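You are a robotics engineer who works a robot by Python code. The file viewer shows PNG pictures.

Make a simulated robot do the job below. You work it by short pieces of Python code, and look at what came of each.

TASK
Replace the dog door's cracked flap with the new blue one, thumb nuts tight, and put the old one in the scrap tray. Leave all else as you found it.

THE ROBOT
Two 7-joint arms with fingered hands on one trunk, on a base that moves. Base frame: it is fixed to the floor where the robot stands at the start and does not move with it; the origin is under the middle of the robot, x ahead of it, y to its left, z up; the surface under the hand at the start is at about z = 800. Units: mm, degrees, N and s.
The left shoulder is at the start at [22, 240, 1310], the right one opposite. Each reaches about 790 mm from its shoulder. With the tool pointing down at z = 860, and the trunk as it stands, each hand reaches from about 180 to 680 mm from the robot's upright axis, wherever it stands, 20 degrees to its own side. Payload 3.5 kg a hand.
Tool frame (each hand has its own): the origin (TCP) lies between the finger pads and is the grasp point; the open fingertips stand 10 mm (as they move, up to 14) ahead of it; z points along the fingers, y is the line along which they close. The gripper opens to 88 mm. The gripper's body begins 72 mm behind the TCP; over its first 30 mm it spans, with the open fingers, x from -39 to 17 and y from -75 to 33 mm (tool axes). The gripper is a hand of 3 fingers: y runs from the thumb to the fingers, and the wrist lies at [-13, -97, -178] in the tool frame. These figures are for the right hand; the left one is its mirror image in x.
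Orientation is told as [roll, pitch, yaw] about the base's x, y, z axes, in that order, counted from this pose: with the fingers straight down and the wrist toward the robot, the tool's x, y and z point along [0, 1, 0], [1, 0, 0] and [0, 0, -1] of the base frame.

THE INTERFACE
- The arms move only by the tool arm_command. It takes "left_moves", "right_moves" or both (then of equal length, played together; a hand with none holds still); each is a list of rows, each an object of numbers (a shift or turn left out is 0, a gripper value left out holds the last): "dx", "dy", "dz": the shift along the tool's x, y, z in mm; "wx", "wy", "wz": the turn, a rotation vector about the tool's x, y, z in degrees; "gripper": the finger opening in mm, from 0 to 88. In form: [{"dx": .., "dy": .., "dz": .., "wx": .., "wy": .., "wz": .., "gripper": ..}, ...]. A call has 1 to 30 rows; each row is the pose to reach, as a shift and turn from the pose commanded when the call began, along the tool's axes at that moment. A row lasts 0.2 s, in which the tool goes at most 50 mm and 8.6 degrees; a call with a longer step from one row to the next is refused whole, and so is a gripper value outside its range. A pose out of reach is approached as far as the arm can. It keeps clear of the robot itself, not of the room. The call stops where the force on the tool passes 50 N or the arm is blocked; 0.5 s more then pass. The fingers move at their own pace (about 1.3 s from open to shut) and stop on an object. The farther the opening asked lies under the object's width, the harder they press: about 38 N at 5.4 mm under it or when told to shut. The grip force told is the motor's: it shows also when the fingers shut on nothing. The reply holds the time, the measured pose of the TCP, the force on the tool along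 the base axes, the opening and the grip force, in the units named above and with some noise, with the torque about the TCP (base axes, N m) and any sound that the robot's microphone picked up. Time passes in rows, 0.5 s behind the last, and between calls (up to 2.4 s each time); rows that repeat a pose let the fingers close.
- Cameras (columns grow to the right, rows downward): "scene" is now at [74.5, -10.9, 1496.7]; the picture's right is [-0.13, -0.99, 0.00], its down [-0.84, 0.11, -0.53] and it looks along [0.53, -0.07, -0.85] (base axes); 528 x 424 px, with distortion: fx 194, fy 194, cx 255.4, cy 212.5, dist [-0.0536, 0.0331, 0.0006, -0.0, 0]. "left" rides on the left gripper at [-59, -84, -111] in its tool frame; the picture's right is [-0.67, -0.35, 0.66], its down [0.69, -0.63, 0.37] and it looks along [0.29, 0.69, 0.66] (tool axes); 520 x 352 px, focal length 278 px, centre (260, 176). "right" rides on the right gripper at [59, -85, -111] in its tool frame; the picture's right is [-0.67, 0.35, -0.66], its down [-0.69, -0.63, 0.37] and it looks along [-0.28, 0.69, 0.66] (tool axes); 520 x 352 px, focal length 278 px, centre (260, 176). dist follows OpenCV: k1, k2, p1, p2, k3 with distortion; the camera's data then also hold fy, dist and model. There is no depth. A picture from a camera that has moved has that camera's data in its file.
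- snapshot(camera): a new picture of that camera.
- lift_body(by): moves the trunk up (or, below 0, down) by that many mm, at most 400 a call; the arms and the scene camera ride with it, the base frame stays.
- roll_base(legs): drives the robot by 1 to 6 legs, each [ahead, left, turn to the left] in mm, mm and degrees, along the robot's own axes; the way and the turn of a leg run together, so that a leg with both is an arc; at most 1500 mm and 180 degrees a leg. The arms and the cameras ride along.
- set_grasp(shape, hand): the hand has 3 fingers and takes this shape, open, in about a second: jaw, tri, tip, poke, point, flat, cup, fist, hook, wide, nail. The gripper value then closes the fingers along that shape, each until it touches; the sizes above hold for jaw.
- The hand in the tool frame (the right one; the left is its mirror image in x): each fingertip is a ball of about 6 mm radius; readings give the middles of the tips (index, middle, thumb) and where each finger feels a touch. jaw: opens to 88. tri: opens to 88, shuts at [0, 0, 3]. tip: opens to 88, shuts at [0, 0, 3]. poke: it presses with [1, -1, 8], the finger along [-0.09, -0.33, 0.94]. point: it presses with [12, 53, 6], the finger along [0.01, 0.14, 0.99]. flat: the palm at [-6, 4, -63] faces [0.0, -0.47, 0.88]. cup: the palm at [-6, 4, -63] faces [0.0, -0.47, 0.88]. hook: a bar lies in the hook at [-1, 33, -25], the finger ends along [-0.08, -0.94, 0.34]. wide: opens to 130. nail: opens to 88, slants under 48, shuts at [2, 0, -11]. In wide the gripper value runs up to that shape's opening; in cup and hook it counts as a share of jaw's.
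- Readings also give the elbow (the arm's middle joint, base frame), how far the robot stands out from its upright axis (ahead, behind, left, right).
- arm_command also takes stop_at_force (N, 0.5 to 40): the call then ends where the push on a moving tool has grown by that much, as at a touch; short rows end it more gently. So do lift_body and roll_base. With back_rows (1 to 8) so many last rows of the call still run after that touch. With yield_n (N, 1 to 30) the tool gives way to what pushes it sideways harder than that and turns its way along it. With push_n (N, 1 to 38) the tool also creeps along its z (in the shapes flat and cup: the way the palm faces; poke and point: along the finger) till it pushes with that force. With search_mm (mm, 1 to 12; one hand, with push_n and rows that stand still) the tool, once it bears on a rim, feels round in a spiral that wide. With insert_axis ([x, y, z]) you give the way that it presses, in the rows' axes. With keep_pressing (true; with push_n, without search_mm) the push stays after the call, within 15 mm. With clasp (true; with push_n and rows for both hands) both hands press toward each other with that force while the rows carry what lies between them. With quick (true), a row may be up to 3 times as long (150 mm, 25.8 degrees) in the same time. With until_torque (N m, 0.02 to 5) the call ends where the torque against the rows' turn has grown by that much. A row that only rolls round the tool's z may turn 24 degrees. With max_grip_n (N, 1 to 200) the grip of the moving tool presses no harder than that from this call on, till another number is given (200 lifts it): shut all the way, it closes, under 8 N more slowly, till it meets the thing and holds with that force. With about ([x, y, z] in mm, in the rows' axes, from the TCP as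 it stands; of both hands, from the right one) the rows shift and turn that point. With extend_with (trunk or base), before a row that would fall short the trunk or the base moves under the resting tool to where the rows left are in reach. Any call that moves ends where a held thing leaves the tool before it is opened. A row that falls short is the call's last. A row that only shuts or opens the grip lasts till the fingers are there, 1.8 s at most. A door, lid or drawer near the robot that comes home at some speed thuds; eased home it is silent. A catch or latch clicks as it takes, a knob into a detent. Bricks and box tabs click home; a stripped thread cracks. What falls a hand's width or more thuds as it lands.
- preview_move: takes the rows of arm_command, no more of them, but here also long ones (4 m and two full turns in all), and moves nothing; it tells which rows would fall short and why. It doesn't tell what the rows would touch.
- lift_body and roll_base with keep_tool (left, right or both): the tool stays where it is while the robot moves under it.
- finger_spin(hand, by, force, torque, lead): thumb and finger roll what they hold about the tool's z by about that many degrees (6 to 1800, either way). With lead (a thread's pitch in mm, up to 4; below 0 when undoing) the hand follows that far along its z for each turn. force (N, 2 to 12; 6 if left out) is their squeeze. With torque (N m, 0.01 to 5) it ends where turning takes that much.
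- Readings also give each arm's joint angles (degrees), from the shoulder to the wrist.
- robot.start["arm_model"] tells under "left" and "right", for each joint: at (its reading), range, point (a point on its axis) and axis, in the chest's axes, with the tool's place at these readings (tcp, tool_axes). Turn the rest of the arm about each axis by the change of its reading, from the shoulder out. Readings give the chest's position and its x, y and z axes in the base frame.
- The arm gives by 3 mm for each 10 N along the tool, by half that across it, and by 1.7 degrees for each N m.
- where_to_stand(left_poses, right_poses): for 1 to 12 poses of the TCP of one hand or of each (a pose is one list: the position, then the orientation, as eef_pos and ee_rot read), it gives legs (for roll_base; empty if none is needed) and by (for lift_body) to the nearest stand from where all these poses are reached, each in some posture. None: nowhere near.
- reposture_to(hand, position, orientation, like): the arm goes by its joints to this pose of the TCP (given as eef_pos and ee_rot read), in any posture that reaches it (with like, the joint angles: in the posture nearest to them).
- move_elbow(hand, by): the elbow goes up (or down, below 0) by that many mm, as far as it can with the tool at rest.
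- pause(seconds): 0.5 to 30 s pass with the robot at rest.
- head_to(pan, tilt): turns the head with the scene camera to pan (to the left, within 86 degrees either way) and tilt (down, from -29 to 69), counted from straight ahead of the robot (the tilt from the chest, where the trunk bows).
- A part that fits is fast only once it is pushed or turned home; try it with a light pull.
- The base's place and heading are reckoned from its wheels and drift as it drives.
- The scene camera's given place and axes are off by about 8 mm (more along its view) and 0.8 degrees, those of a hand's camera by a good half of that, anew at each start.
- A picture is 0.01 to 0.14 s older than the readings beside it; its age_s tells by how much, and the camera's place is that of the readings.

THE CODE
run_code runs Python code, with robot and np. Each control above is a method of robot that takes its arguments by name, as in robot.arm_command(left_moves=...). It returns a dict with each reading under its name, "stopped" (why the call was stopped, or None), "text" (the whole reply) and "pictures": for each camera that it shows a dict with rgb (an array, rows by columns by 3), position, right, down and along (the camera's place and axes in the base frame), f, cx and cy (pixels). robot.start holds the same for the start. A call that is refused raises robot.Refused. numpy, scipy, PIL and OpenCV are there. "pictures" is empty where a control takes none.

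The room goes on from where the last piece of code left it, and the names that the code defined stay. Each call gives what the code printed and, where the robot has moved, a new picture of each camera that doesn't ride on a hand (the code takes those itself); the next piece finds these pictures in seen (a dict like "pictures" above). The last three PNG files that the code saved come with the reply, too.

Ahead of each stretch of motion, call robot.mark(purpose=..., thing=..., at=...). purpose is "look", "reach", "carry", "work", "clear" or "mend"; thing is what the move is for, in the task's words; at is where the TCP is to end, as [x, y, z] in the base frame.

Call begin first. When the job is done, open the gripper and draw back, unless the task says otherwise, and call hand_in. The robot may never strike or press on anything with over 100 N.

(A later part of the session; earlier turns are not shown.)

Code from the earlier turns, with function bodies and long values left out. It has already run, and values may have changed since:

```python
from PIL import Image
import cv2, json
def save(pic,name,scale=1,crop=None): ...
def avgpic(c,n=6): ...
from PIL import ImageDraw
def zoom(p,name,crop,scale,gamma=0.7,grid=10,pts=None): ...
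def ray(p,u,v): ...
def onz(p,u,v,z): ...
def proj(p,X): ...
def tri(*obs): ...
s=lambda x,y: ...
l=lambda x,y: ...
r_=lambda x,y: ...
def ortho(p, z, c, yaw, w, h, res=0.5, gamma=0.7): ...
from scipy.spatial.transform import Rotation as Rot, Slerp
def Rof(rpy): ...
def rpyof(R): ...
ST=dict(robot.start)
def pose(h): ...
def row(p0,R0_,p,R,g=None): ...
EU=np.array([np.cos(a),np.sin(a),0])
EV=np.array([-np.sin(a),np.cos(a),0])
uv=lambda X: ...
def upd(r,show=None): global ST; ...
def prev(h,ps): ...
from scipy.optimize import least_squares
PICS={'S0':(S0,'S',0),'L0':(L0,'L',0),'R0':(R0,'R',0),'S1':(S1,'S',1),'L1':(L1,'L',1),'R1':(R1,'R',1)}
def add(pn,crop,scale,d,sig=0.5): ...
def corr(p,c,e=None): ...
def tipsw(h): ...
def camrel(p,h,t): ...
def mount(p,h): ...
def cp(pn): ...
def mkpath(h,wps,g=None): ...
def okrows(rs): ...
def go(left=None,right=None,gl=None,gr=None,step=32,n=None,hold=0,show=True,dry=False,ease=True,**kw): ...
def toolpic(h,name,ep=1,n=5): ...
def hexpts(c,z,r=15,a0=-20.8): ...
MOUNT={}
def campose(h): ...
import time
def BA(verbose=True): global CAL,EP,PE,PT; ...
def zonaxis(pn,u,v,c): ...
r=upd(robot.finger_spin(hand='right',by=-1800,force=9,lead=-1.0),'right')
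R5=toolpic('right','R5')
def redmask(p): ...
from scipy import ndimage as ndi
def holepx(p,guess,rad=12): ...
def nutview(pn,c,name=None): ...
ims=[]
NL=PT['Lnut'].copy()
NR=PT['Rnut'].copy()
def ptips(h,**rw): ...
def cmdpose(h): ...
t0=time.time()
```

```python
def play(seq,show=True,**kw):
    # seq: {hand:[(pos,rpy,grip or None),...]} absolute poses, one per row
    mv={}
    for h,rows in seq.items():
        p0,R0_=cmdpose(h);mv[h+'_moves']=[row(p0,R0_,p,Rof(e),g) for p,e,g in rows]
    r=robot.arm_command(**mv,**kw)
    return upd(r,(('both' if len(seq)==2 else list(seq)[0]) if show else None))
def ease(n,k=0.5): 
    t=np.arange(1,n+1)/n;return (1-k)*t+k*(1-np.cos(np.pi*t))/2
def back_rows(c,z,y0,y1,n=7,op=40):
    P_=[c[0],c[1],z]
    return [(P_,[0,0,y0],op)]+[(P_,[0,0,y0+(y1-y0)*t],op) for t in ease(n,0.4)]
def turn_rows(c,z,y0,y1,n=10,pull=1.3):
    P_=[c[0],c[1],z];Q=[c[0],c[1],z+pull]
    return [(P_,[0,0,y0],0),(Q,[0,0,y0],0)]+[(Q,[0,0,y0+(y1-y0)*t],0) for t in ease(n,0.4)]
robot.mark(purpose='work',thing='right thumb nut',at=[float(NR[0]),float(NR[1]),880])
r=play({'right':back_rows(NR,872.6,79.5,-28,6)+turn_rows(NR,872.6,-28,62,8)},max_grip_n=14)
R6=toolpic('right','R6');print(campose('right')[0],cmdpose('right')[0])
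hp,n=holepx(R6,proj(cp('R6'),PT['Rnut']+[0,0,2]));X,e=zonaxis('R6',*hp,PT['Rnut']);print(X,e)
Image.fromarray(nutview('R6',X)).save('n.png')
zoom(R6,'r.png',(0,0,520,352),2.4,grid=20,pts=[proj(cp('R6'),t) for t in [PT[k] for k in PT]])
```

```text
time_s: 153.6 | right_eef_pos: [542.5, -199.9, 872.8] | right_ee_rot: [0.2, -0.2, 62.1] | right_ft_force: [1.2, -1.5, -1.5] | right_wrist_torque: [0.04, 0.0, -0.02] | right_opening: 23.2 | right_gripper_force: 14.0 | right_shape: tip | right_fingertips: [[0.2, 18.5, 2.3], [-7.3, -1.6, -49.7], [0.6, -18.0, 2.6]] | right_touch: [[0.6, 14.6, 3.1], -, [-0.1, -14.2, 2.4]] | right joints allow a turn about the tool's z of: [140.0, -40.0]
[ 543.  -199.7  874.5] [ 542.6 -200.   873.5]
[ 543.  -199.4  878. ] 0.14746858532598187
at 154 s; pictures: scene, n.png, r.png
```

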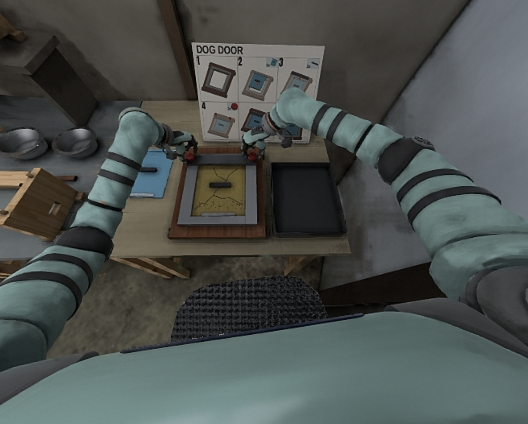

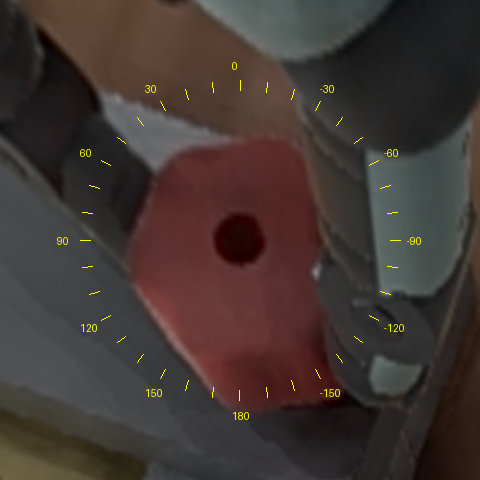

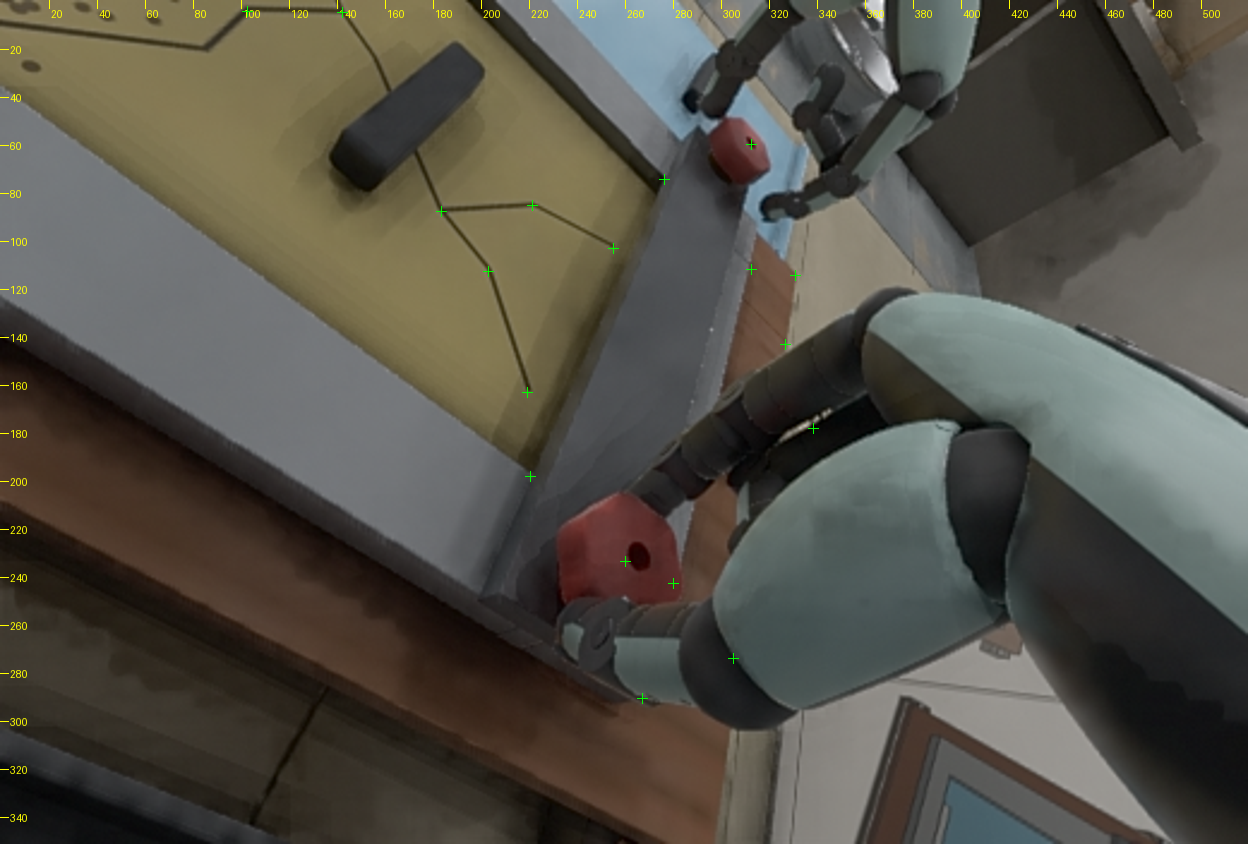

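```python
Q=[NR[0],NR[1],875.8]
r=play({'right':[(Q,[0,0,62],None)]*3})
R7=toolpic('right','R7');print(campose('right')[0],cmdpose('right')[0])
hp,n=holepx(R7,proj(cp('R7'),PT['Rnut']+[0,0,3]));X,e=zonaxis('R7',*hp,PT['Rnut']);print(hp,X,e, holepx(R6,hp))
zoom(R7,'r.png',(0,0,520,352),2.4,grid=20,pts=[proj(cp('R7'),t) for t in [PT[k] for k in PT]])
```

```text
time_s: 154.2 | right_eef_pos: [543.5, -200.4, 874.7] | right_ee_rot: [0.2, 0.1, 61.9] | right_ft_force: [0.8, 0.0, -5.8] | right_mean force: [1.36, -0.86, -5.03] | right_wrist_torque: [0.0, 0.01, -0.02] | right_opening: 23.3 | right_gripper_force: 13.9 | right_shape: tip | right_fingertips: [[0.2, 18.5, 2.3], [-7.3, -1.6, -49.7], [0.6, -18.0, 2.6]] | right_touch: [[1.1, 14.6, 3.5], -, [0.4, -13.7, 1.6]] | right joints allow a turn about the tool's z of: [140.0, -40.0]
[ 541.6 -200.7  873.3] [ 543.2 -199.3  875.8]
[265.3 232.5] [ 543.2 -200.   874.7] 0.7798931587593144 (array([265.7, 231.7]), np.int64(87))
at 154 s; pictures: scene, r.png
```

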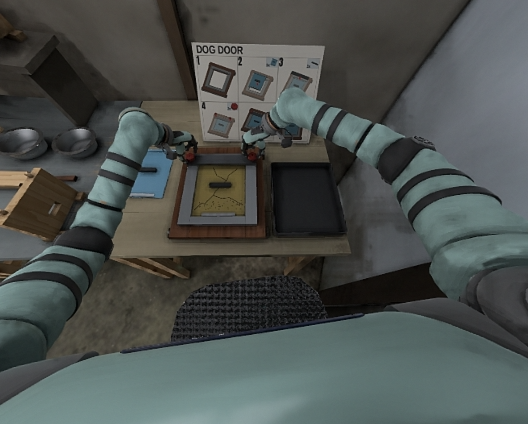

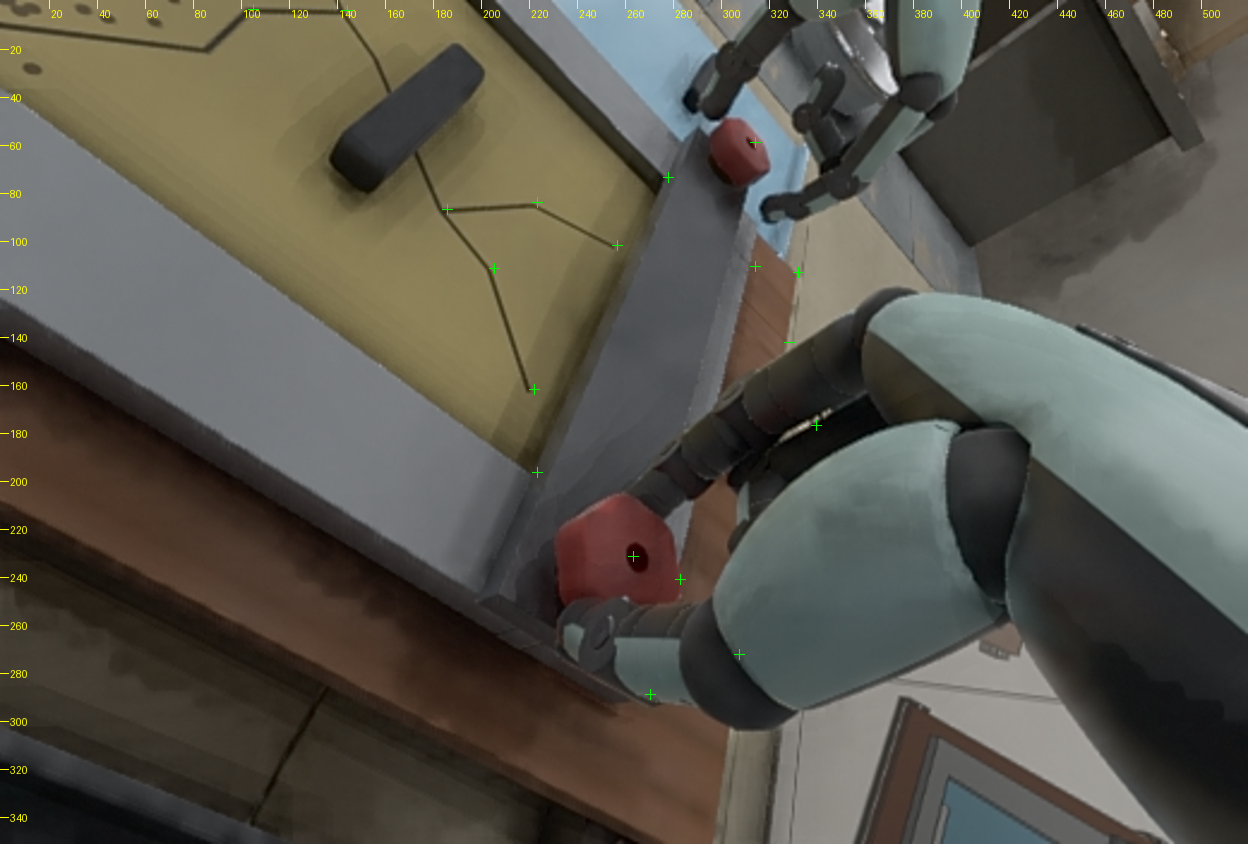

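```python
ZG={'left':870.5,'right':873.2};CN={'left':NL,'right':NR};YAW={'left':-50.8,'right':62}
RANGE={'left':(-100,20),'right':(-54,66)};TURN={'left':0,'right':0}
def stroke(hands,first=None,pull=2.6,pitch=1.0):
    seq={}
    for h in hands:
        y0,y1=RANGE[h]
        if h==first: y0=YAW[h]
        seq[h]=back_rows(CN[h],ZG[h],YAW[h],y0,7)+turn_rows(CN[h],ZG[h],y0,y1,9,pull)
        seq[h]+=[seq[h][-1]]*2
        YAW[h]=y1;TURN[h]+=y1-y0;ZG[h]+=pitch*(y1-y0)/360
    r=play(seq,show=False,max_grip_n=14)
    for h in hands: print(h,'t',r['time_s'],'turn',round(TURN[h]),'pos',r[h+'_eef_pos'],r[h+'_ee_rot'],'F',r.get(h+'_mean force'),r[h+'_ft_force'],'T',r[h+'_wrist_torque'],'op',r[h+'_opening'],[v for k,v in r.items() if 'sound' in k or 'heard' in k])
    return r
robot.mark(purpose='work',thing='both thumb nuts',at=[float(NL[0]),float(NL[1]),878])
r=stroke(['left','right'],first='left')
print(r['text'])
def looknuts(hands,tag):
    ims=[]
    for h in hands:
        pn=h[0].upper()+tag;p=toolpic(h,pn);c=PT[h[0].upper()+'nut']
        hp,n=holepx(p,proj(cp(pn),[c[0],c[1],ZG[h]+3]));X,e=zonaxis(pn,*hp,c);print(pn,hp,X,e)
        ims.append(nutview(pn,X))
        zoom(p,h[0]+'.png',(120,100,400,320),3.5,grid=20)
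    Image.fromarray(np.hstack(ims)).save('n.png')
looknuts(['left','right'],'8')
```

```text
left t 159.9 turn 71 pos [617.5, -5.9, 871.6] [0.0, -0.3, 20.1] F [2.74, 1.93, -2.98] [2.9, 1.5, -3.0] T [-0.01, 0.0, -0.04] op 23.3 []
right t 159.9 turn 120 pos [543.6, -199.3, 875.5] [0.0, -0.2, 66.1] F [0.0, -1.43, -1.81] [0.4, -1.8, -1.8] T [-0.03, 0.0, 0.0] op 21.5 []
time_s: 159.9
left_eef_pos: [617.5, -5.9, 871.6]
left_ee_rot: [0.0, -0.3, 20.1]
left_ft_force: [2.9, 1.5, -3.0]
left_mean force: [2.74, 1.93, -2.98]
left_wrist_torque: [-0.01, 0.0, -0.04]
left_opening: 23.3
left_gripper_force: 13.7
left_shape: tip
left_fingertips: [[-0.2, 16.9, 2.7], [6.7, -1.9, -49.1], [1.4, -18.4, 2.3]]
left_touch: [[-0.7, 14.0, 3.2], -, [0.0, -14.3, 1.9]]
left_joint angles: [48.3, 11.7, -22.9, 80.4, 33.8, -118.2, 102.0]
left_elbow: [331.8, 178.3, 969.5]
right_eef_pos: [543.6, -199.3, 875.5]
right_ee_rot: [0.0, -0.2, 66.1]
right_ft_force: [0.4, -1.8, -1.8]
right_mean force: [0.0, -1.43, -1.81]
right_wrist_torque: [-0.03, 0.0, 0.0]
right_opening: 21.5
right_gripper_force: 14.0
right_shape: tip
right_fingertips: [[0.8, 16.4, 3.1], [-7.3, -1.6, -49.7], [0.1, -19.6, 2.0]]
right_touch: [[-0.3, 13.6, 2.6], -, [-0.7, -14.5, 2.3]]
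right_joint angles: [69.9, 34.9, -61.1, 65.4, 116.7, -67.3, -29.4]
right_elbow: [243.7, -400.0, 1088.3]
left joints allow a turn about the tool's z of: [140.0, -60.0]
right joints allow a turn about the tool's z of: [130.0, -30.0]
trunk travel left (down, up): [-253.0, 202.0]
robot x, y, heading: [0.4, -0.8, -14.1]
stands out: [637.0, 248.0, 323.0, 399.0]
chest position: [8.8, -2.2, 1176.1]
chest axes: [[0.9637, -0.2418, -0.1132], [0.2434, 0.9699, -0.0001], [0.1098, -0.0275, 0.9936]]
head pan, tilt: [-7.4, 56.9]
L8 [266.9 224.7] [615.7  -5.4 874.1] 0.049884678783132796
R8 [263.5 234.7] [ 542.9 -199.2  876.9] 0.06741832007125116
at 160 s; pictures: scene, l.png, r.png, n.png
```

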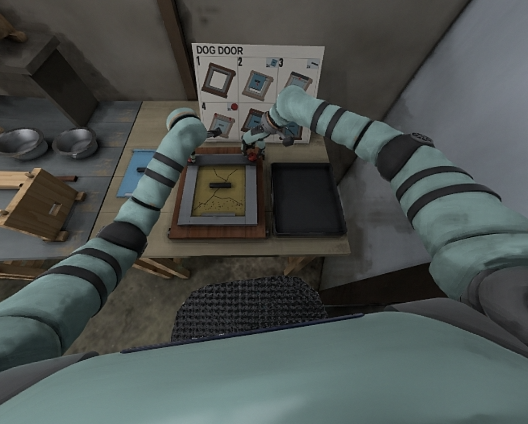

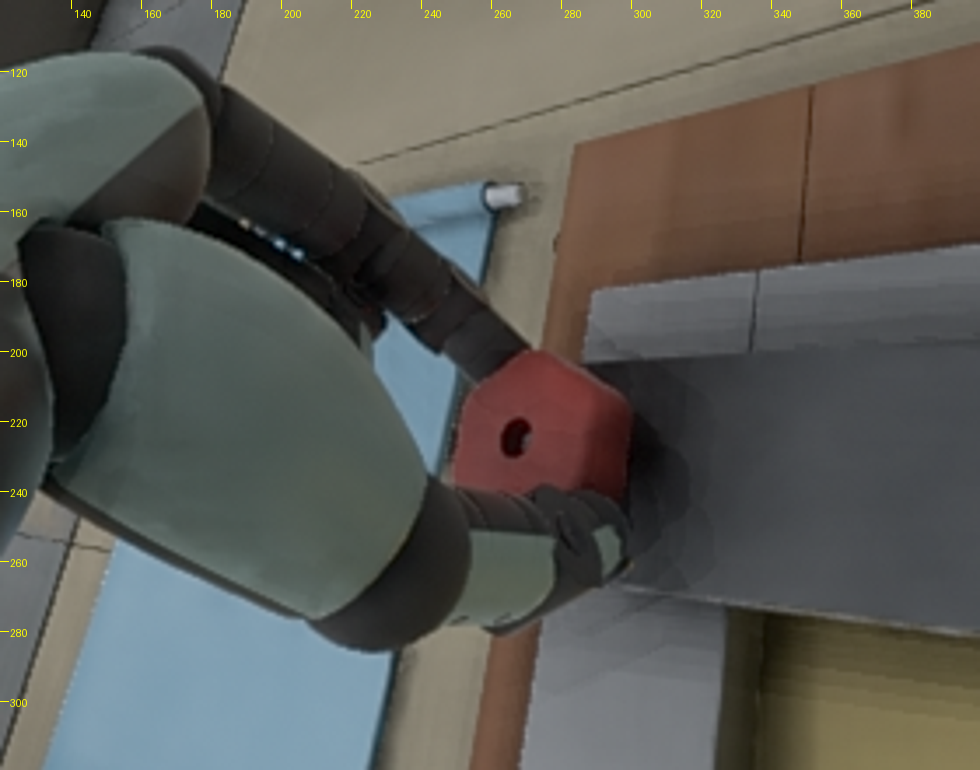

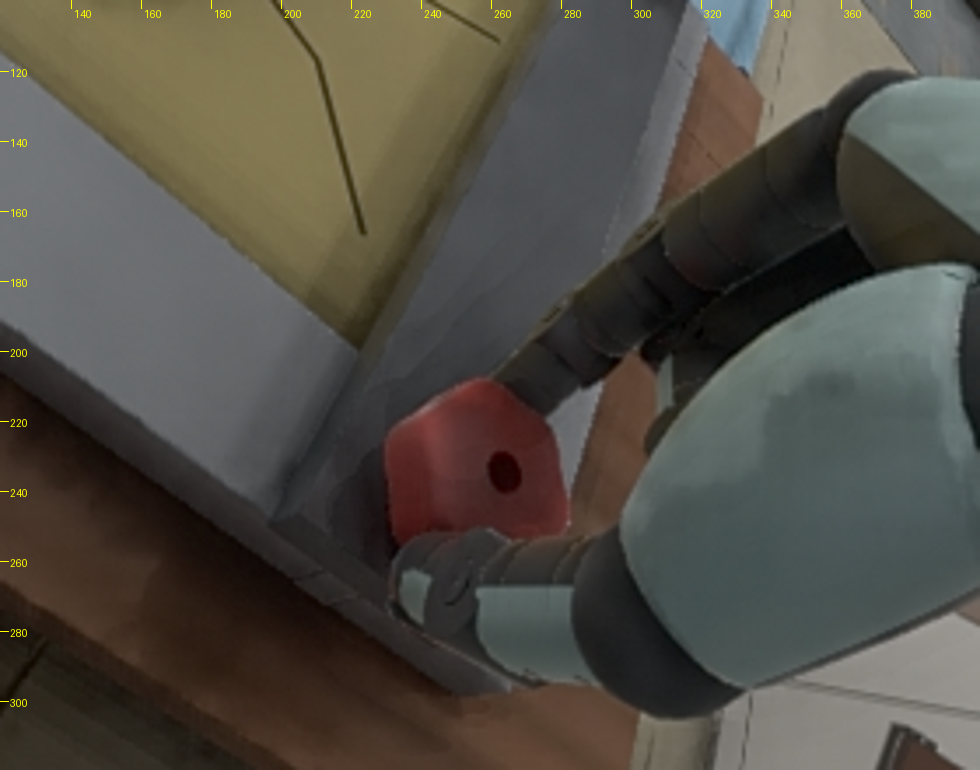

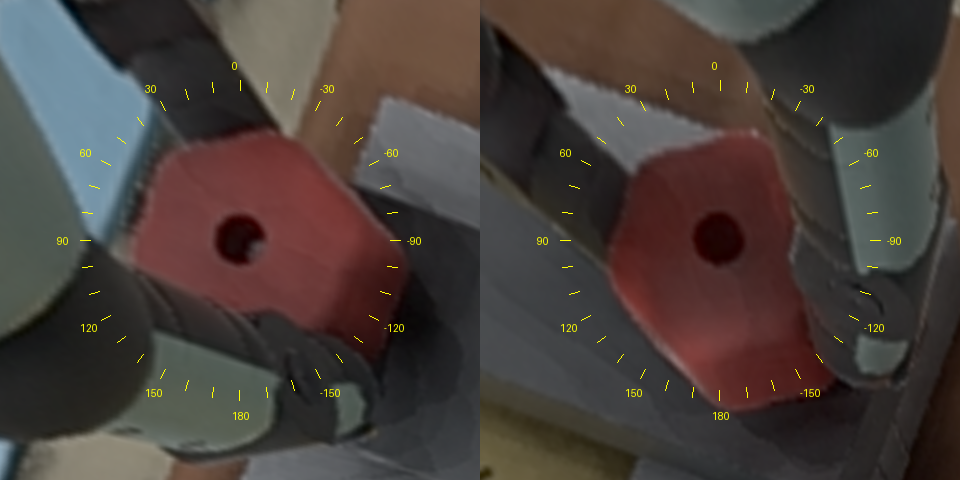

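```python
CN['left']=NL+[0.6,0.3,0]
def strokes(hands,n,**kw):
    for i in range(n):
        r=stroke(hands,**kw)
        if r['stopped'] or any(r[h+'_mean force'][2]>-1.4 or r[h+'_opening']<18 for h in hands): print('check');break
    return r
r=strokes(['left','right'],3,pull=3.2)
looknuts(['left','right'],'9')
```

```text
left t 165.6 turn 191 pos [616.8, -4.9, 873.1] [-0.1, -0.3, 20.1] F [0.14, 4.33, -5.29] [-0.1, 4.4, -4.5] T [0.03, -0.04, -0.05] op 20.5 []
right t 165.6 turn 240 pos [542.2, -199.6, 875.8] [0.1, -0.4, 66.2] F [0.22, -0.67, -0.66] [1.0, -0.5, 0.2] T [0.02, -0.01, -0.03] op 22.3 []
check
L9 [268.9 223.8] [615.5  -5.3 874.1] 0.24701917342212418
R9 [263.4 230.8] [ 542.5 -198.5  878.2] 0.9208765706930699
at 166 s; pictures: scene, l.png, r.png, n.png
```

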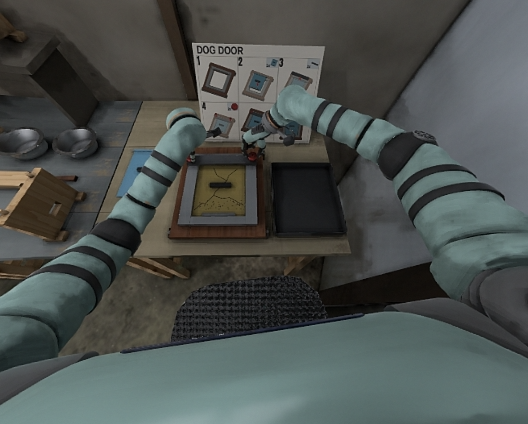

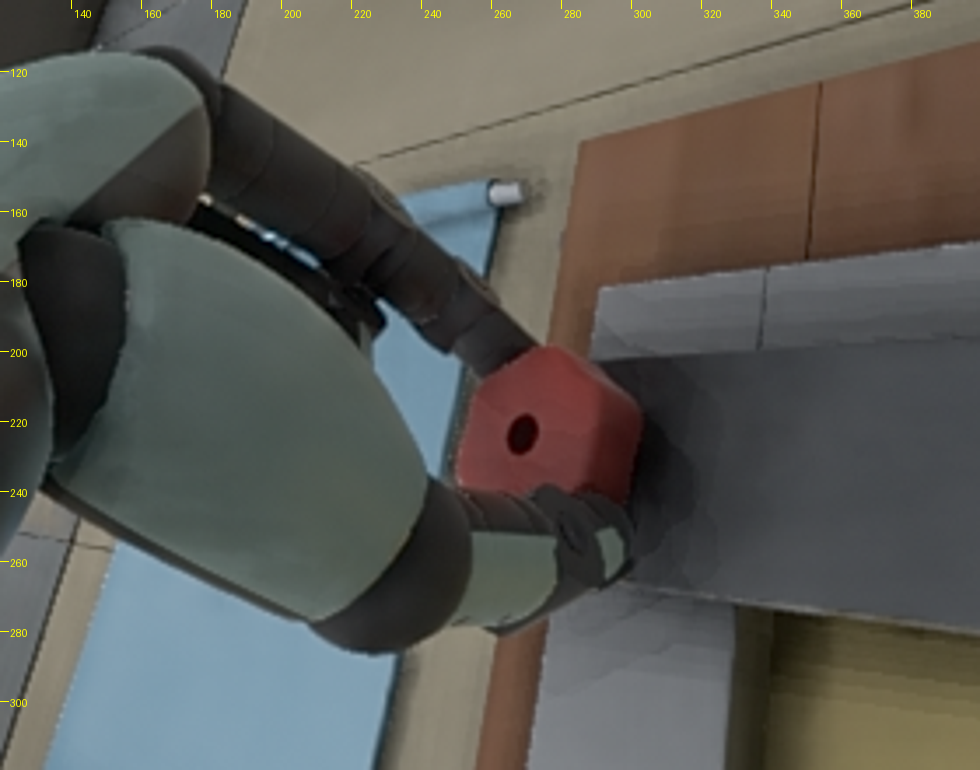

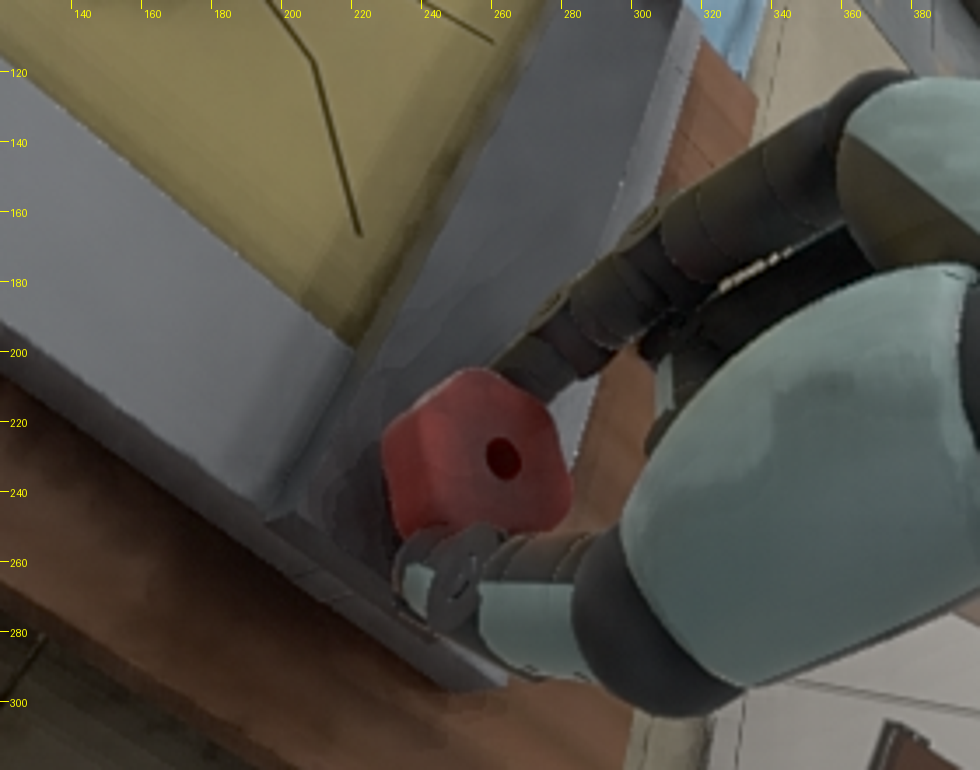

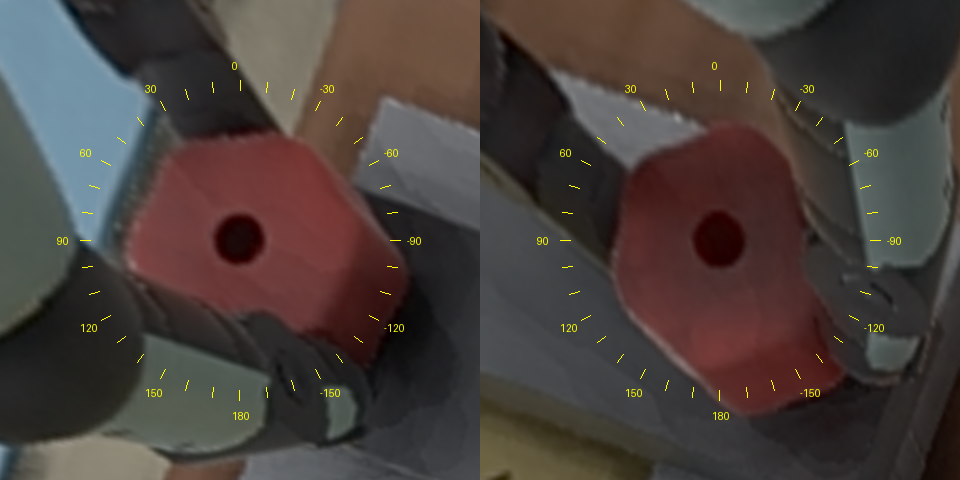

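```python
def pose(h): return cmdpose(h)
def meas(h): return np.array(ST[h+'_eef_pos'],float),Rof(ST[h+'_ee_rot'])
def toolpic(h,name,ep=1,n=4,free=True):
    p=avgpic(h,n)
    if h!='scene':
        P_,R_=cmdpose(h);M=R_@MOUNT[h][1];pos=P_+R_@MOUNT[h][0]
        w=0.75 if free else 0.3
        p['position']=w*pos+(1-w)*p['position']
        Mm=np.array([p['right'],p['down'],p['along']]).T
        M=Rot.from_matrix([M,Mm]).mean([0.5,0.5] if free else [0.1,0.9]).as_matrix()
        p['right'],p['down'],p['along']=M.T
    PICS[name]=(p,h[0].upper() if h!='scene' else 'S',ep);return p
def tipsw(h):
    p,R=pose(h);return [p+R@np.array(t) for t in ST[h+'_fingertips']]
RP=650*EU-110*EV
print(RP)
robot.mark(purpose='carry',thing='right thumb nut',at=[float(RP[0]),float(RP[1]),817])
r=go(right=[[NR[0],NR[1],903,66]],n=4,stop_at_force=5)
R10=toolpic('right','R10')
zoom(R10,'r.png',(120,100,400,320),4,grid=20,pts=[proj(cp('R10'),[NR[0],NR[1],z]) for z in (854,862,870)])
S2=toolpic('scene','S2');zoom(S2,'s.png',(200,110,340,200),8,grid=10)
```

```text
[ 568.6 -333.7    0. ]
time_s: 167.1 | right_eef_pos: [543.9, -199.6, 903.9] | right_ee_rot: [0.2, 0.4, 66.1] | right_ft_force: [0.1, -0.3, 0.2] | right_wrist_torque: [0.0, 0.0, 0.02] | right_opening: 22.0 | right_gripper_force: 13.5 | right_shape: tip | right_fingertips: [[1.1, 16.6, 3.3], [-7.3, -1.6, -49.7], [2.6, -17.4, 2.6]] | right_touch: [[-0.3, 14.1, 2.6], -, [0.6, -14.3, 3.4]] | right joints allow a turn about the tool's z of: [140.0, -40.0]
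at 167 s; pictures: scene, r.png, s.png
```

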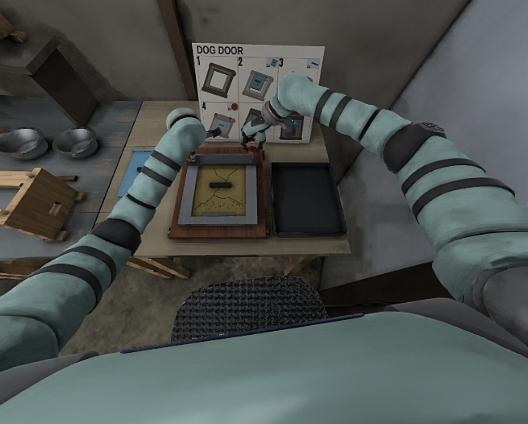

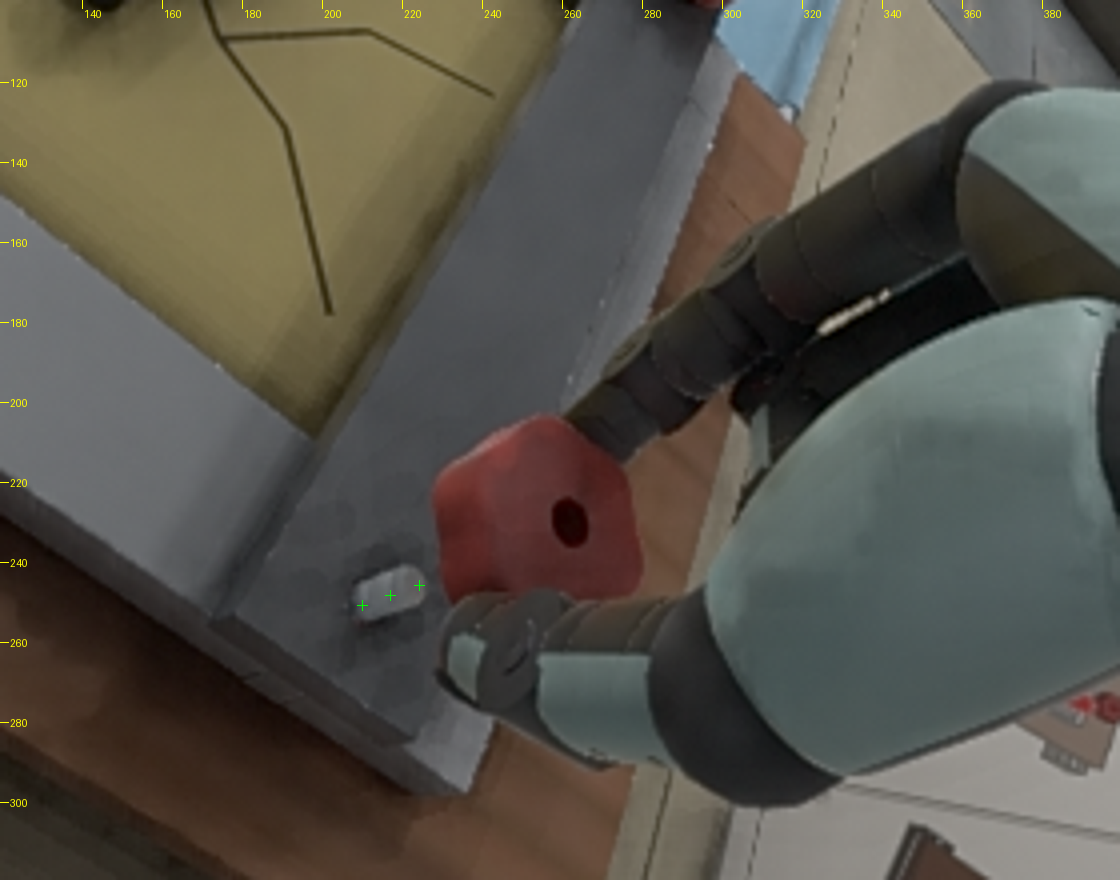

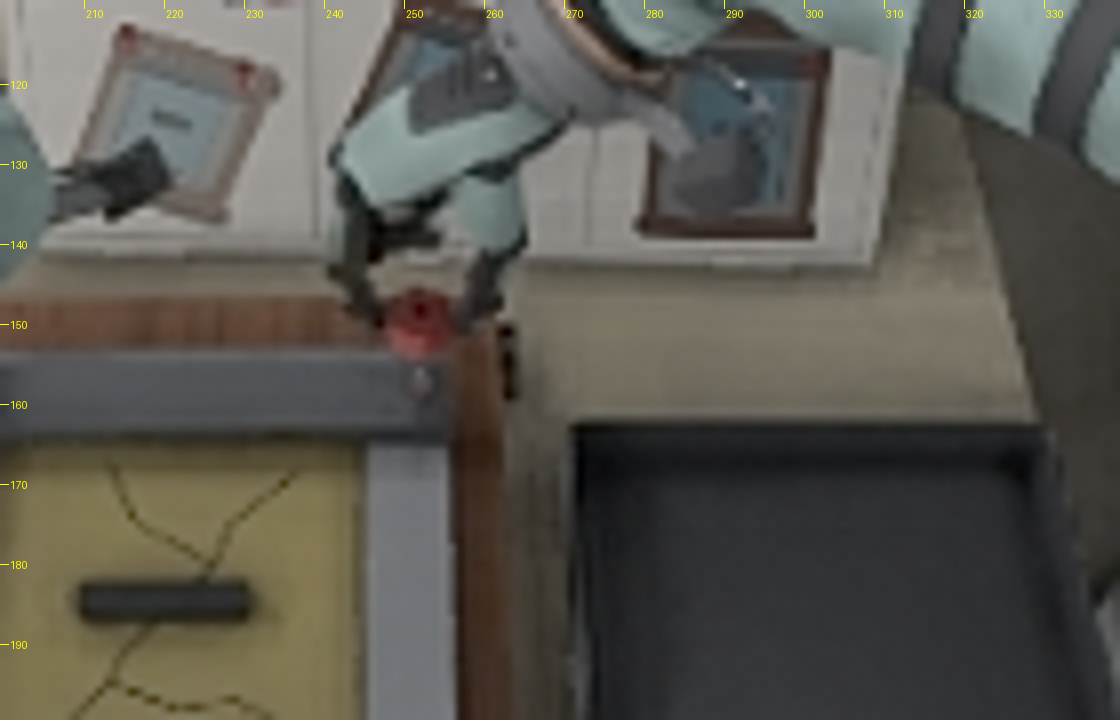

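```python
def hexmodel(af=26.0,rc=2.0,hh=12.0,ch=0.8):
    pts=[]
    for z,sh in [(0,ch),(-ch,0),(-hh+ch,0),(-hh,ch)]:
        Rr=(af/2-sh-rc)/np.cos(np.pi/6)
        for i in range(6):
            for da in (-30,-10,10,30):
                a0=np.radians(60*i);a1=np.radians(60*i+da)
                pts.append([Rr*np.cos(a0)+rc*np.cos(a1),Rr*np.sin(a0)+rc*np.sin(a1),z])
    return np.array(pts)
HEX=hexmodel()
def sdist(poly,pts):
    A=poly;B=np.roll(poly,-1,0);E=B-A;N=np.c_[E[:,1],-E[:,0]];N/=np.linalg.norm(N,axis=1)[:,None]+1e-12
    if ((poly.mean(0)-A)*N).sum(1).mean()>0: N=-N
    return (np.einsum('pkd,kd->pk',pts[:,None]-A[None],N)).max(1)
from scipy.spatial import ConvexHull
def nutedges(p,hp):
    a=np.asarray(p['rgb'],float);red=(a[...,0]-0.5*(a[...,1]+a[...,2]))/(a.sum(2)/3+6)
    K=4;u0,v0=int(hp[0])-50,int(hp[1])-50
    w=cv2.resize(red[v0:v0+100,u0:u0+100].astype(np.float32),None,fx=K,fy=K,interpolation=cv2.INTER_CUBIC)
    b=cv2.resize(((a[...,1]-a[...,2])/(a.sum(2)/3+6))[v0:v0+100,u0:u0+100].astype(np.float32),None,fx=K,fy=K,interpolation=cv2.INTER_CUBIC)
    m=(w-1.6*b)>0.36;m=ndi.binary_opening(m,iterations=3);m=ndi.binary_fill_holes(m);lab,_=ndi.label(m);m=lab==lab[50*K,50*K]
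    c=max(cv2.findContours(m.astype(np.uint8),cv2.RETR_EXTERNAL,cv2.CHAIN_APPROX_NONE)[0],key=len)[::5,0]
    return (c+.5)/K-.5+[u0,v0]
def fitnut(pn,c0,draw=None,fixtilt=False,yaw0=None):
    p=cp(pn);hp,_=holepx(p,proj(p,c0));E=nutedges(p,hp);best=None
    circ=np.array([[3*np.cos(t),3*np.sin(t),0] for t in np.linspace(0,6.28,16)])
    def mdl(x): 
        R_=Rot.from_rotvec([x[3],x[4],0],degrees=True)*Rot.from_euler('z',x[5],degrees=True);return R_
    def res(x):
        q=proj(p,mdl(x).apply(HEX)+x[:3]).T;d=sdist(q[ConvexHull(q).vertices],E)
        d=np.where(d<0,-np.sqrt(np.log1p((d/0.8)**2))*0.5,d/0.8*0.7)
        return np.r_[d,(proj(p,x[:3])-hp)/0.15,(x[:3]-c0)/2.0,x[3:5]/(0.1 if fixtilt else 15)]
    for y in ([0,20,40] if yaw0 is None else [yaw0]):
        s_=least_squares(res,np.r_[c0,0,0,y],diff_step=None,x_scale=[1,1,1,4,4,4])
        if best is None or s_.cost<best.cost: best=s_
    x=best.x;ax=mdl(x).apply([0,0,1])
    if draw:
        q=proj(p,mdl(x).apply(HEX)+x[:3]).T;cr=(int(hp[0])-55,int(hp[1])-45,int(hp[0])+55,int(hp[1])+45);sc=6
        zoom(p,draw,cr,sc,grid=0);im=Image.open(draw);d=ImageDraw.Draw(im);T=lambda z:[tuple(t) for t in (z+.5-cr[:2])*sc]
        hq=q[ConvexHull(q).vertices];d.line(T(np.r_[hq,hq[:1]]),fill=(0,255,0));d.line(T(np.r_[q[:24],q[:1]]),fill=(255,255,0))
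        d.line(T(proj(p,mdl(x).apply(circ)+x[:3]).T),fill=(255,255,0))
        for t in T(E): d.point(t,fill=(255,255,255))
        im.save(draw)
    return x[:3],ax,(x[5]+30)%60,best.cost
def hcat(fs,out): Image.fromarray(np.hstack([np.array(Image.open(f)) for f in fs])).save(out)
import os
for pn,c0,f in [('R3',PT['Rnut'],'/tmp/a.png'),('R8',PT['Rnut']+[0,0,3],'/tmp/b.png'),('R10',[NR[0],NR[1],906],'/tmp/c.png'),('L9',PT['Lnut'],'/tmp/d.png')]:
    c,ax,fl,cost=fitnut(pn,np.array(c0),f);print(pn,c,'tilt deg',np.degrees(ax[:2]),'flat',round(fl,1),round(cost,1))
hcat(['/tmp/a.png','/tmp/b.png'],'n.png');hcat(['/tmp/c.png','/tmp/d.png'],'n2.png');print(pose('right')[0])
```

```text
R3 [ 538.4 -197.1  878.7] tilt deg [-1.7 -1.5] flat 13.0 17.0
R8 [ 537.6 -202.1  882.9] tilt deg [ 0.3 -3. ] flat 10.1 55.5
R10 [ 541.5 -198.9  906. ] tilt deg [-0.4 -5.4] flat 16.8 22.8
L9 [613.6  -7.9 877.5] tilt deg [-5.1  0.4] flat 4.0 32.0
[ 543.2 -199.5  903.1]
at 167 s; pictures: scene, d.png, n.png, n2.png
```

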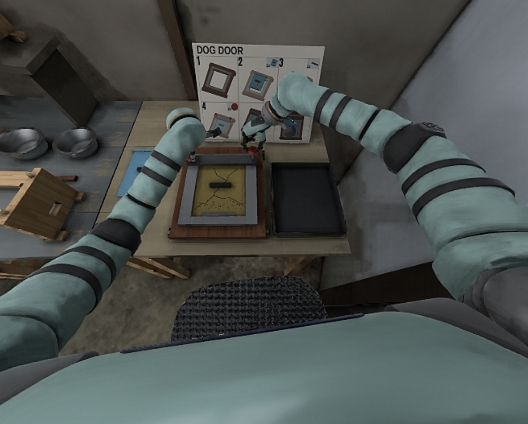

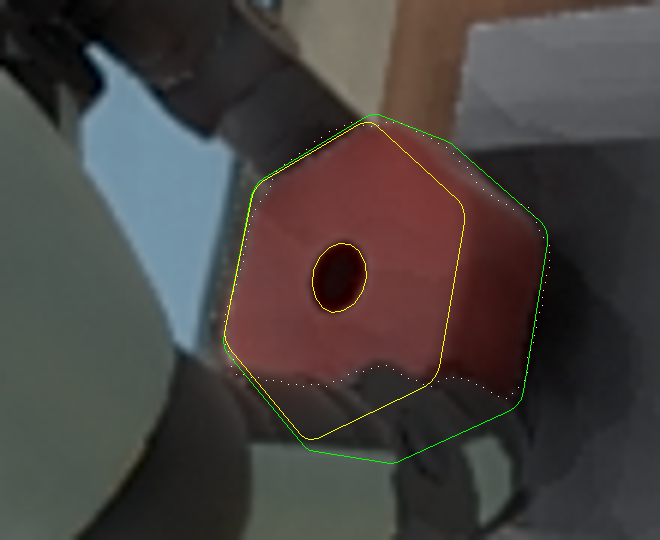

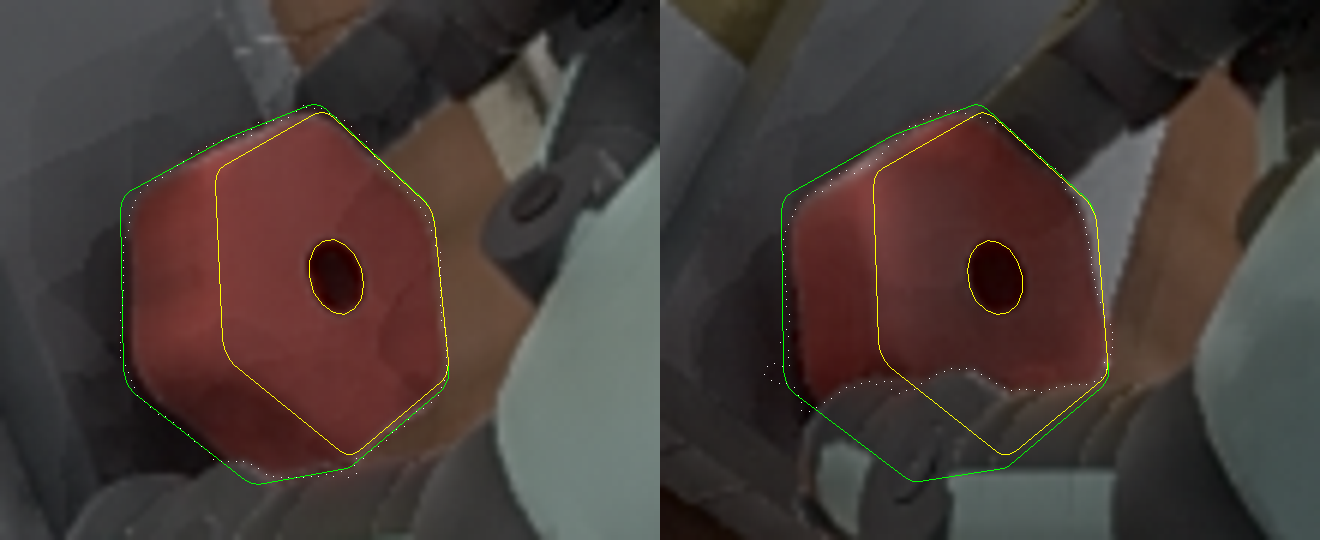

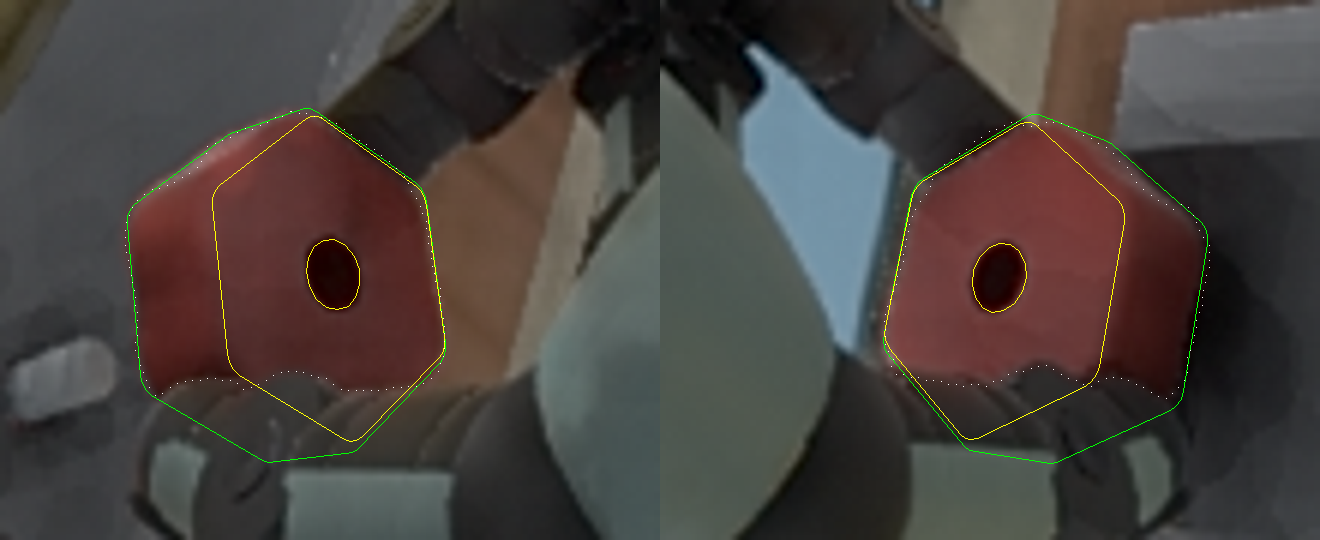

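```python
HEX=hexmodel(af=26.8,rc=4.5,hh=12.4,ch=1.0)
mid=625*EU-75*EV
r=go(right=[[mid[0],mid[1],893,35],[RP[0],RP[1],832,10]],step=26)
R11=toolpic('right','R11')
zoom(R11,'r.png',(0,0,520,352),2.4,grid=20,pts=[proj(cp('R11'),[RP[0],RP[1],801])])
r=go(right=[[RP[0],RP[1],810,10]],n=8,ease=False,stop_at_force=3)
print(pose('right')[0])
R12=toolpic('right','R12',free=False)
c,ax,fl,cost=fitnut('R12',pose('right')[0]+[0,0,3],'n.png');print(c,np.degrees(ax[:2]),fl,cost)
```

```text
time_s: 170.2 | right_eef_pos: [568.7, -333.2, 831.7] | right_ee_rot: [0.0, -0.2, 10.0] | right_ft_force: [-0.7, 0.3, 0.1] | right_wrist_torque: [0.0, 0.02, 0.0] | right_opening: 22.1 | right_gripper_force: 13.8 | right_shape: tip | right_fingertips: [[1.1, 16.6, 3.3], [-7.3, -1.6, -49.7], [0.9, -18.1, 1.9]] | right_touch: [[1.4, 14.1, 3.1], -, [0.8, -14.0, 1.9]] | right joints allow a turn about the tool's z of: [100.0, -50.0]
STOPPED: stopped in row 8 (right hand): the force on the tool changed by as much as was asked; the commanded pose now lies on the row's line, as far along as the tool got
time_s: 172.4 | right_eef_pos: [567.4, -333.1, 814.1] | right_ee_rot: [0.0, -0.2, 10.0] | right_ft_force: [-0.2, 0.7, 1.3] | right_wrist_torque: [0.01, 0.02, 0.0] | right_opening: 22.4 | right_gripper_force: 14.4 | right_shape: tip | right_fingertips: [[1.1, 16.6, 3.3], [-7.3, -1.6, -49.7], [0.9, -18.1, 1.9]] | right_touch: [[1.2, 14.5, 3.6], -, [0.5, -13.8, 1.9]] | right joints allow a turn about the tool's z of: [100.0, 0.0] | stopped in row 8 (right hand): the force on the tool changed by as much as was asked; the commanded pose now lies on the row's line, as far along as the tool got
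[ 568.4 -333.7  814. ]
[ 569.7 -332.   815.5] [-4.  -1.1] 22.279800554943037 24.350469470069545
at 172 s; pictures: scene, r.png, n.png
```

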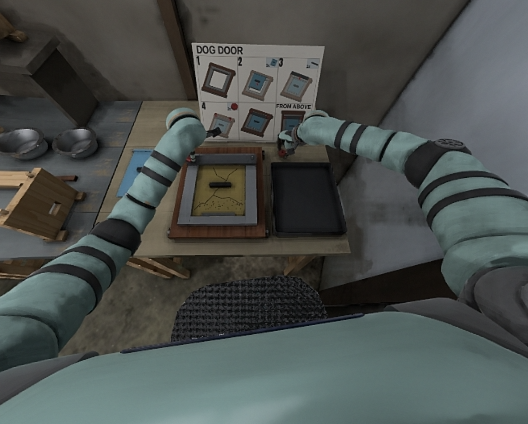

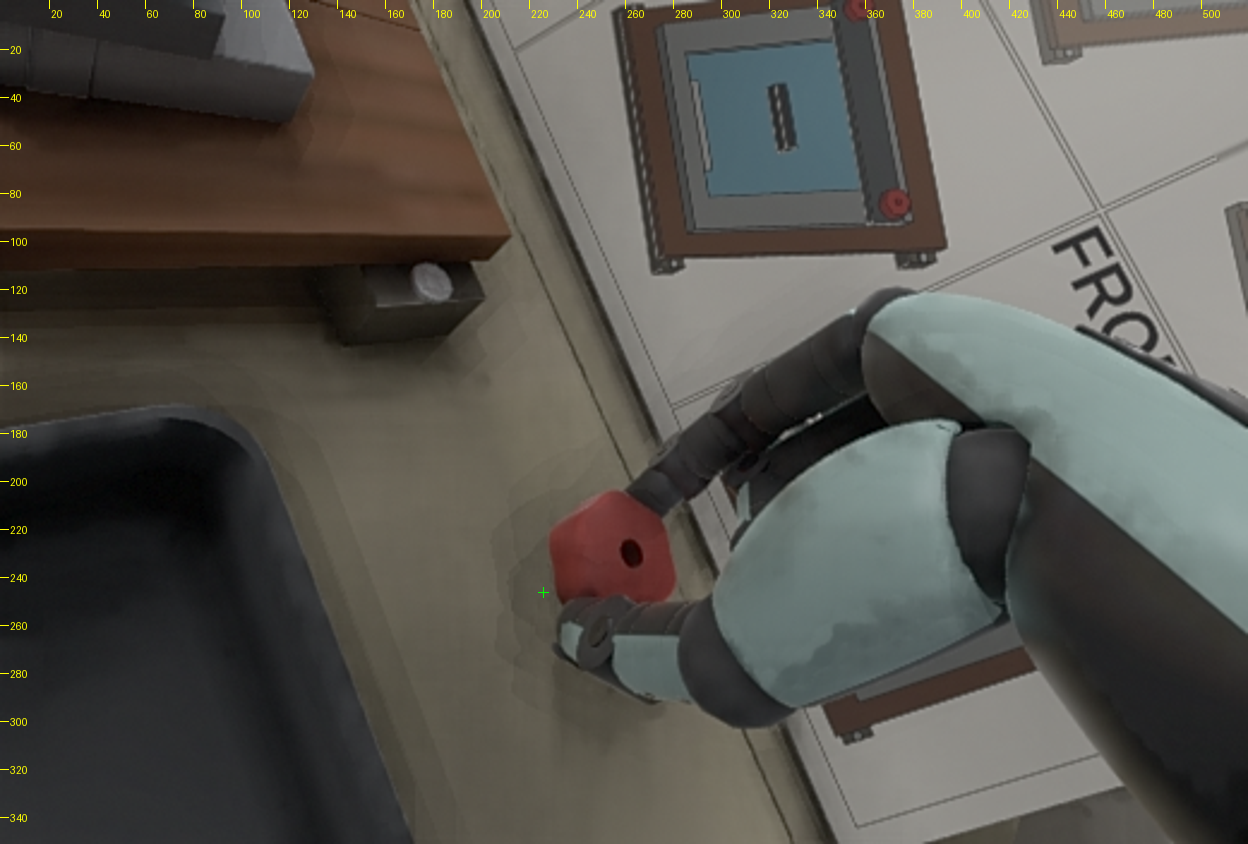

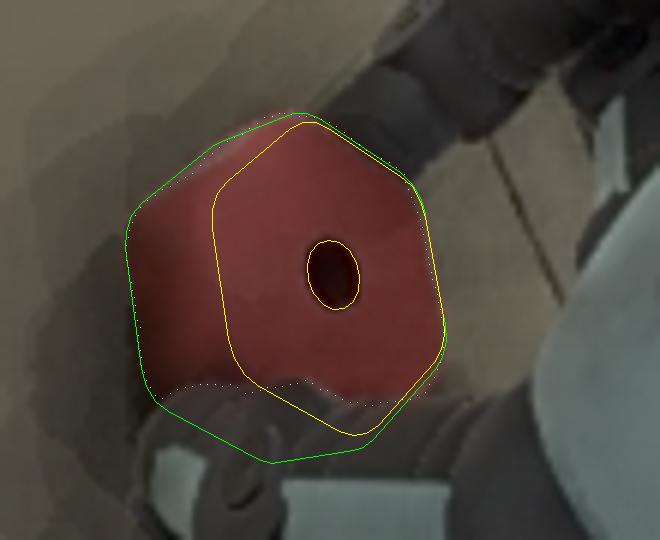

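```python
p,_=pose('right');RPICK=p.copy()
robot.mark(purpose='clear',thing='right thumb nut',at=[float(p[0]),float(p[1]),890])
r=play({'right':[(p,[0,0,10],42)]+[(p+[0,0,76*t],[0,0,10],42) for t in ease(4,0.7)]})
R13=toolpic('right','R13')
zoom(R13,'r0.png',(0,0,520,352),2.4,grid=20,pts=[proj(cp('R13'),t) for t in [PT[k] for k in PT]+[p+[0,0,2]]])
robot.mark(purpose='work',thing='left thumb nut',at=[float(NL[0]),float(NL[1]),878])
CN['left']=NL+[0.6,1.2,0]
r=strokes(['left'],3,pull=3.0)
L10=toolpic('left','L10',free=False)
c,ax,fl,cost=fitnut('L10',PT['Lnut']+[0,0,1],'n.png');print(c,np.degrees(ax[:2]),fl,cost,zonaxis('L10',*holepx(L10,proj(cp('L10'),c))[0],PT['Lnut']))
zoom(L10,'l.png',(120,100,400,320),3.5,grid=20)
```

```text
time_s: 173.9 | right_eef_pos: [566.9, -333.4, 890.7] | right_ee_rot: [0.2, 0.2, 10.0] | right_ft_force: [0.1, 0.2, 0.2] | right_wrist_torque: [-0.02, -0.02, 0.02] | right_opening: 41.1 | right_gripper_force: 0.1 | right_shape: tip | right_fingertips: [[0.7, 26.1, 3.5], [-6.9, -2.8, -39.8], [-1.0, -28.2, 2.8]] | right joints allow a turn about the tool's z of: [110.0, -60.0]
left t 179.4 turn 311 pos [616.5, -5.2, 872.7] [-0.4, -0.2, 20.1] F [-2.36, 1.89, -5.02] [-3.6, 2.0, -5.9] T [0.0, 0.02, -0.05] op 22.5 []
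left t 184.9 turn 431 pos [616.7, -4.7, 872.7] [-0.1, -0.2, 20.2] F [-0.33, 2.71, -5.11] [-0.1, 1.3, -5.2] T [0.02, 0.04, -0.04] op 21.2 []
left t 190.0 turn 551 pos [617.0, -5.0, 872.5] [-0.4, 0.2, 20.2] F [-1.27, 2.84, -4.41] [-1.3, 3.4, -5.0] T [0.0, -0.03, 0.01] op 19.6 []
[614.6  -6.5 877.4] [-3.4  1. ] 53.29272109096827 27.256731936115578 (array([615.5,  -5.2, 875.8]), np.float64(0.2718122599835168))
at 190 s; pictures: scene, r0.png, n.png, l.png
```

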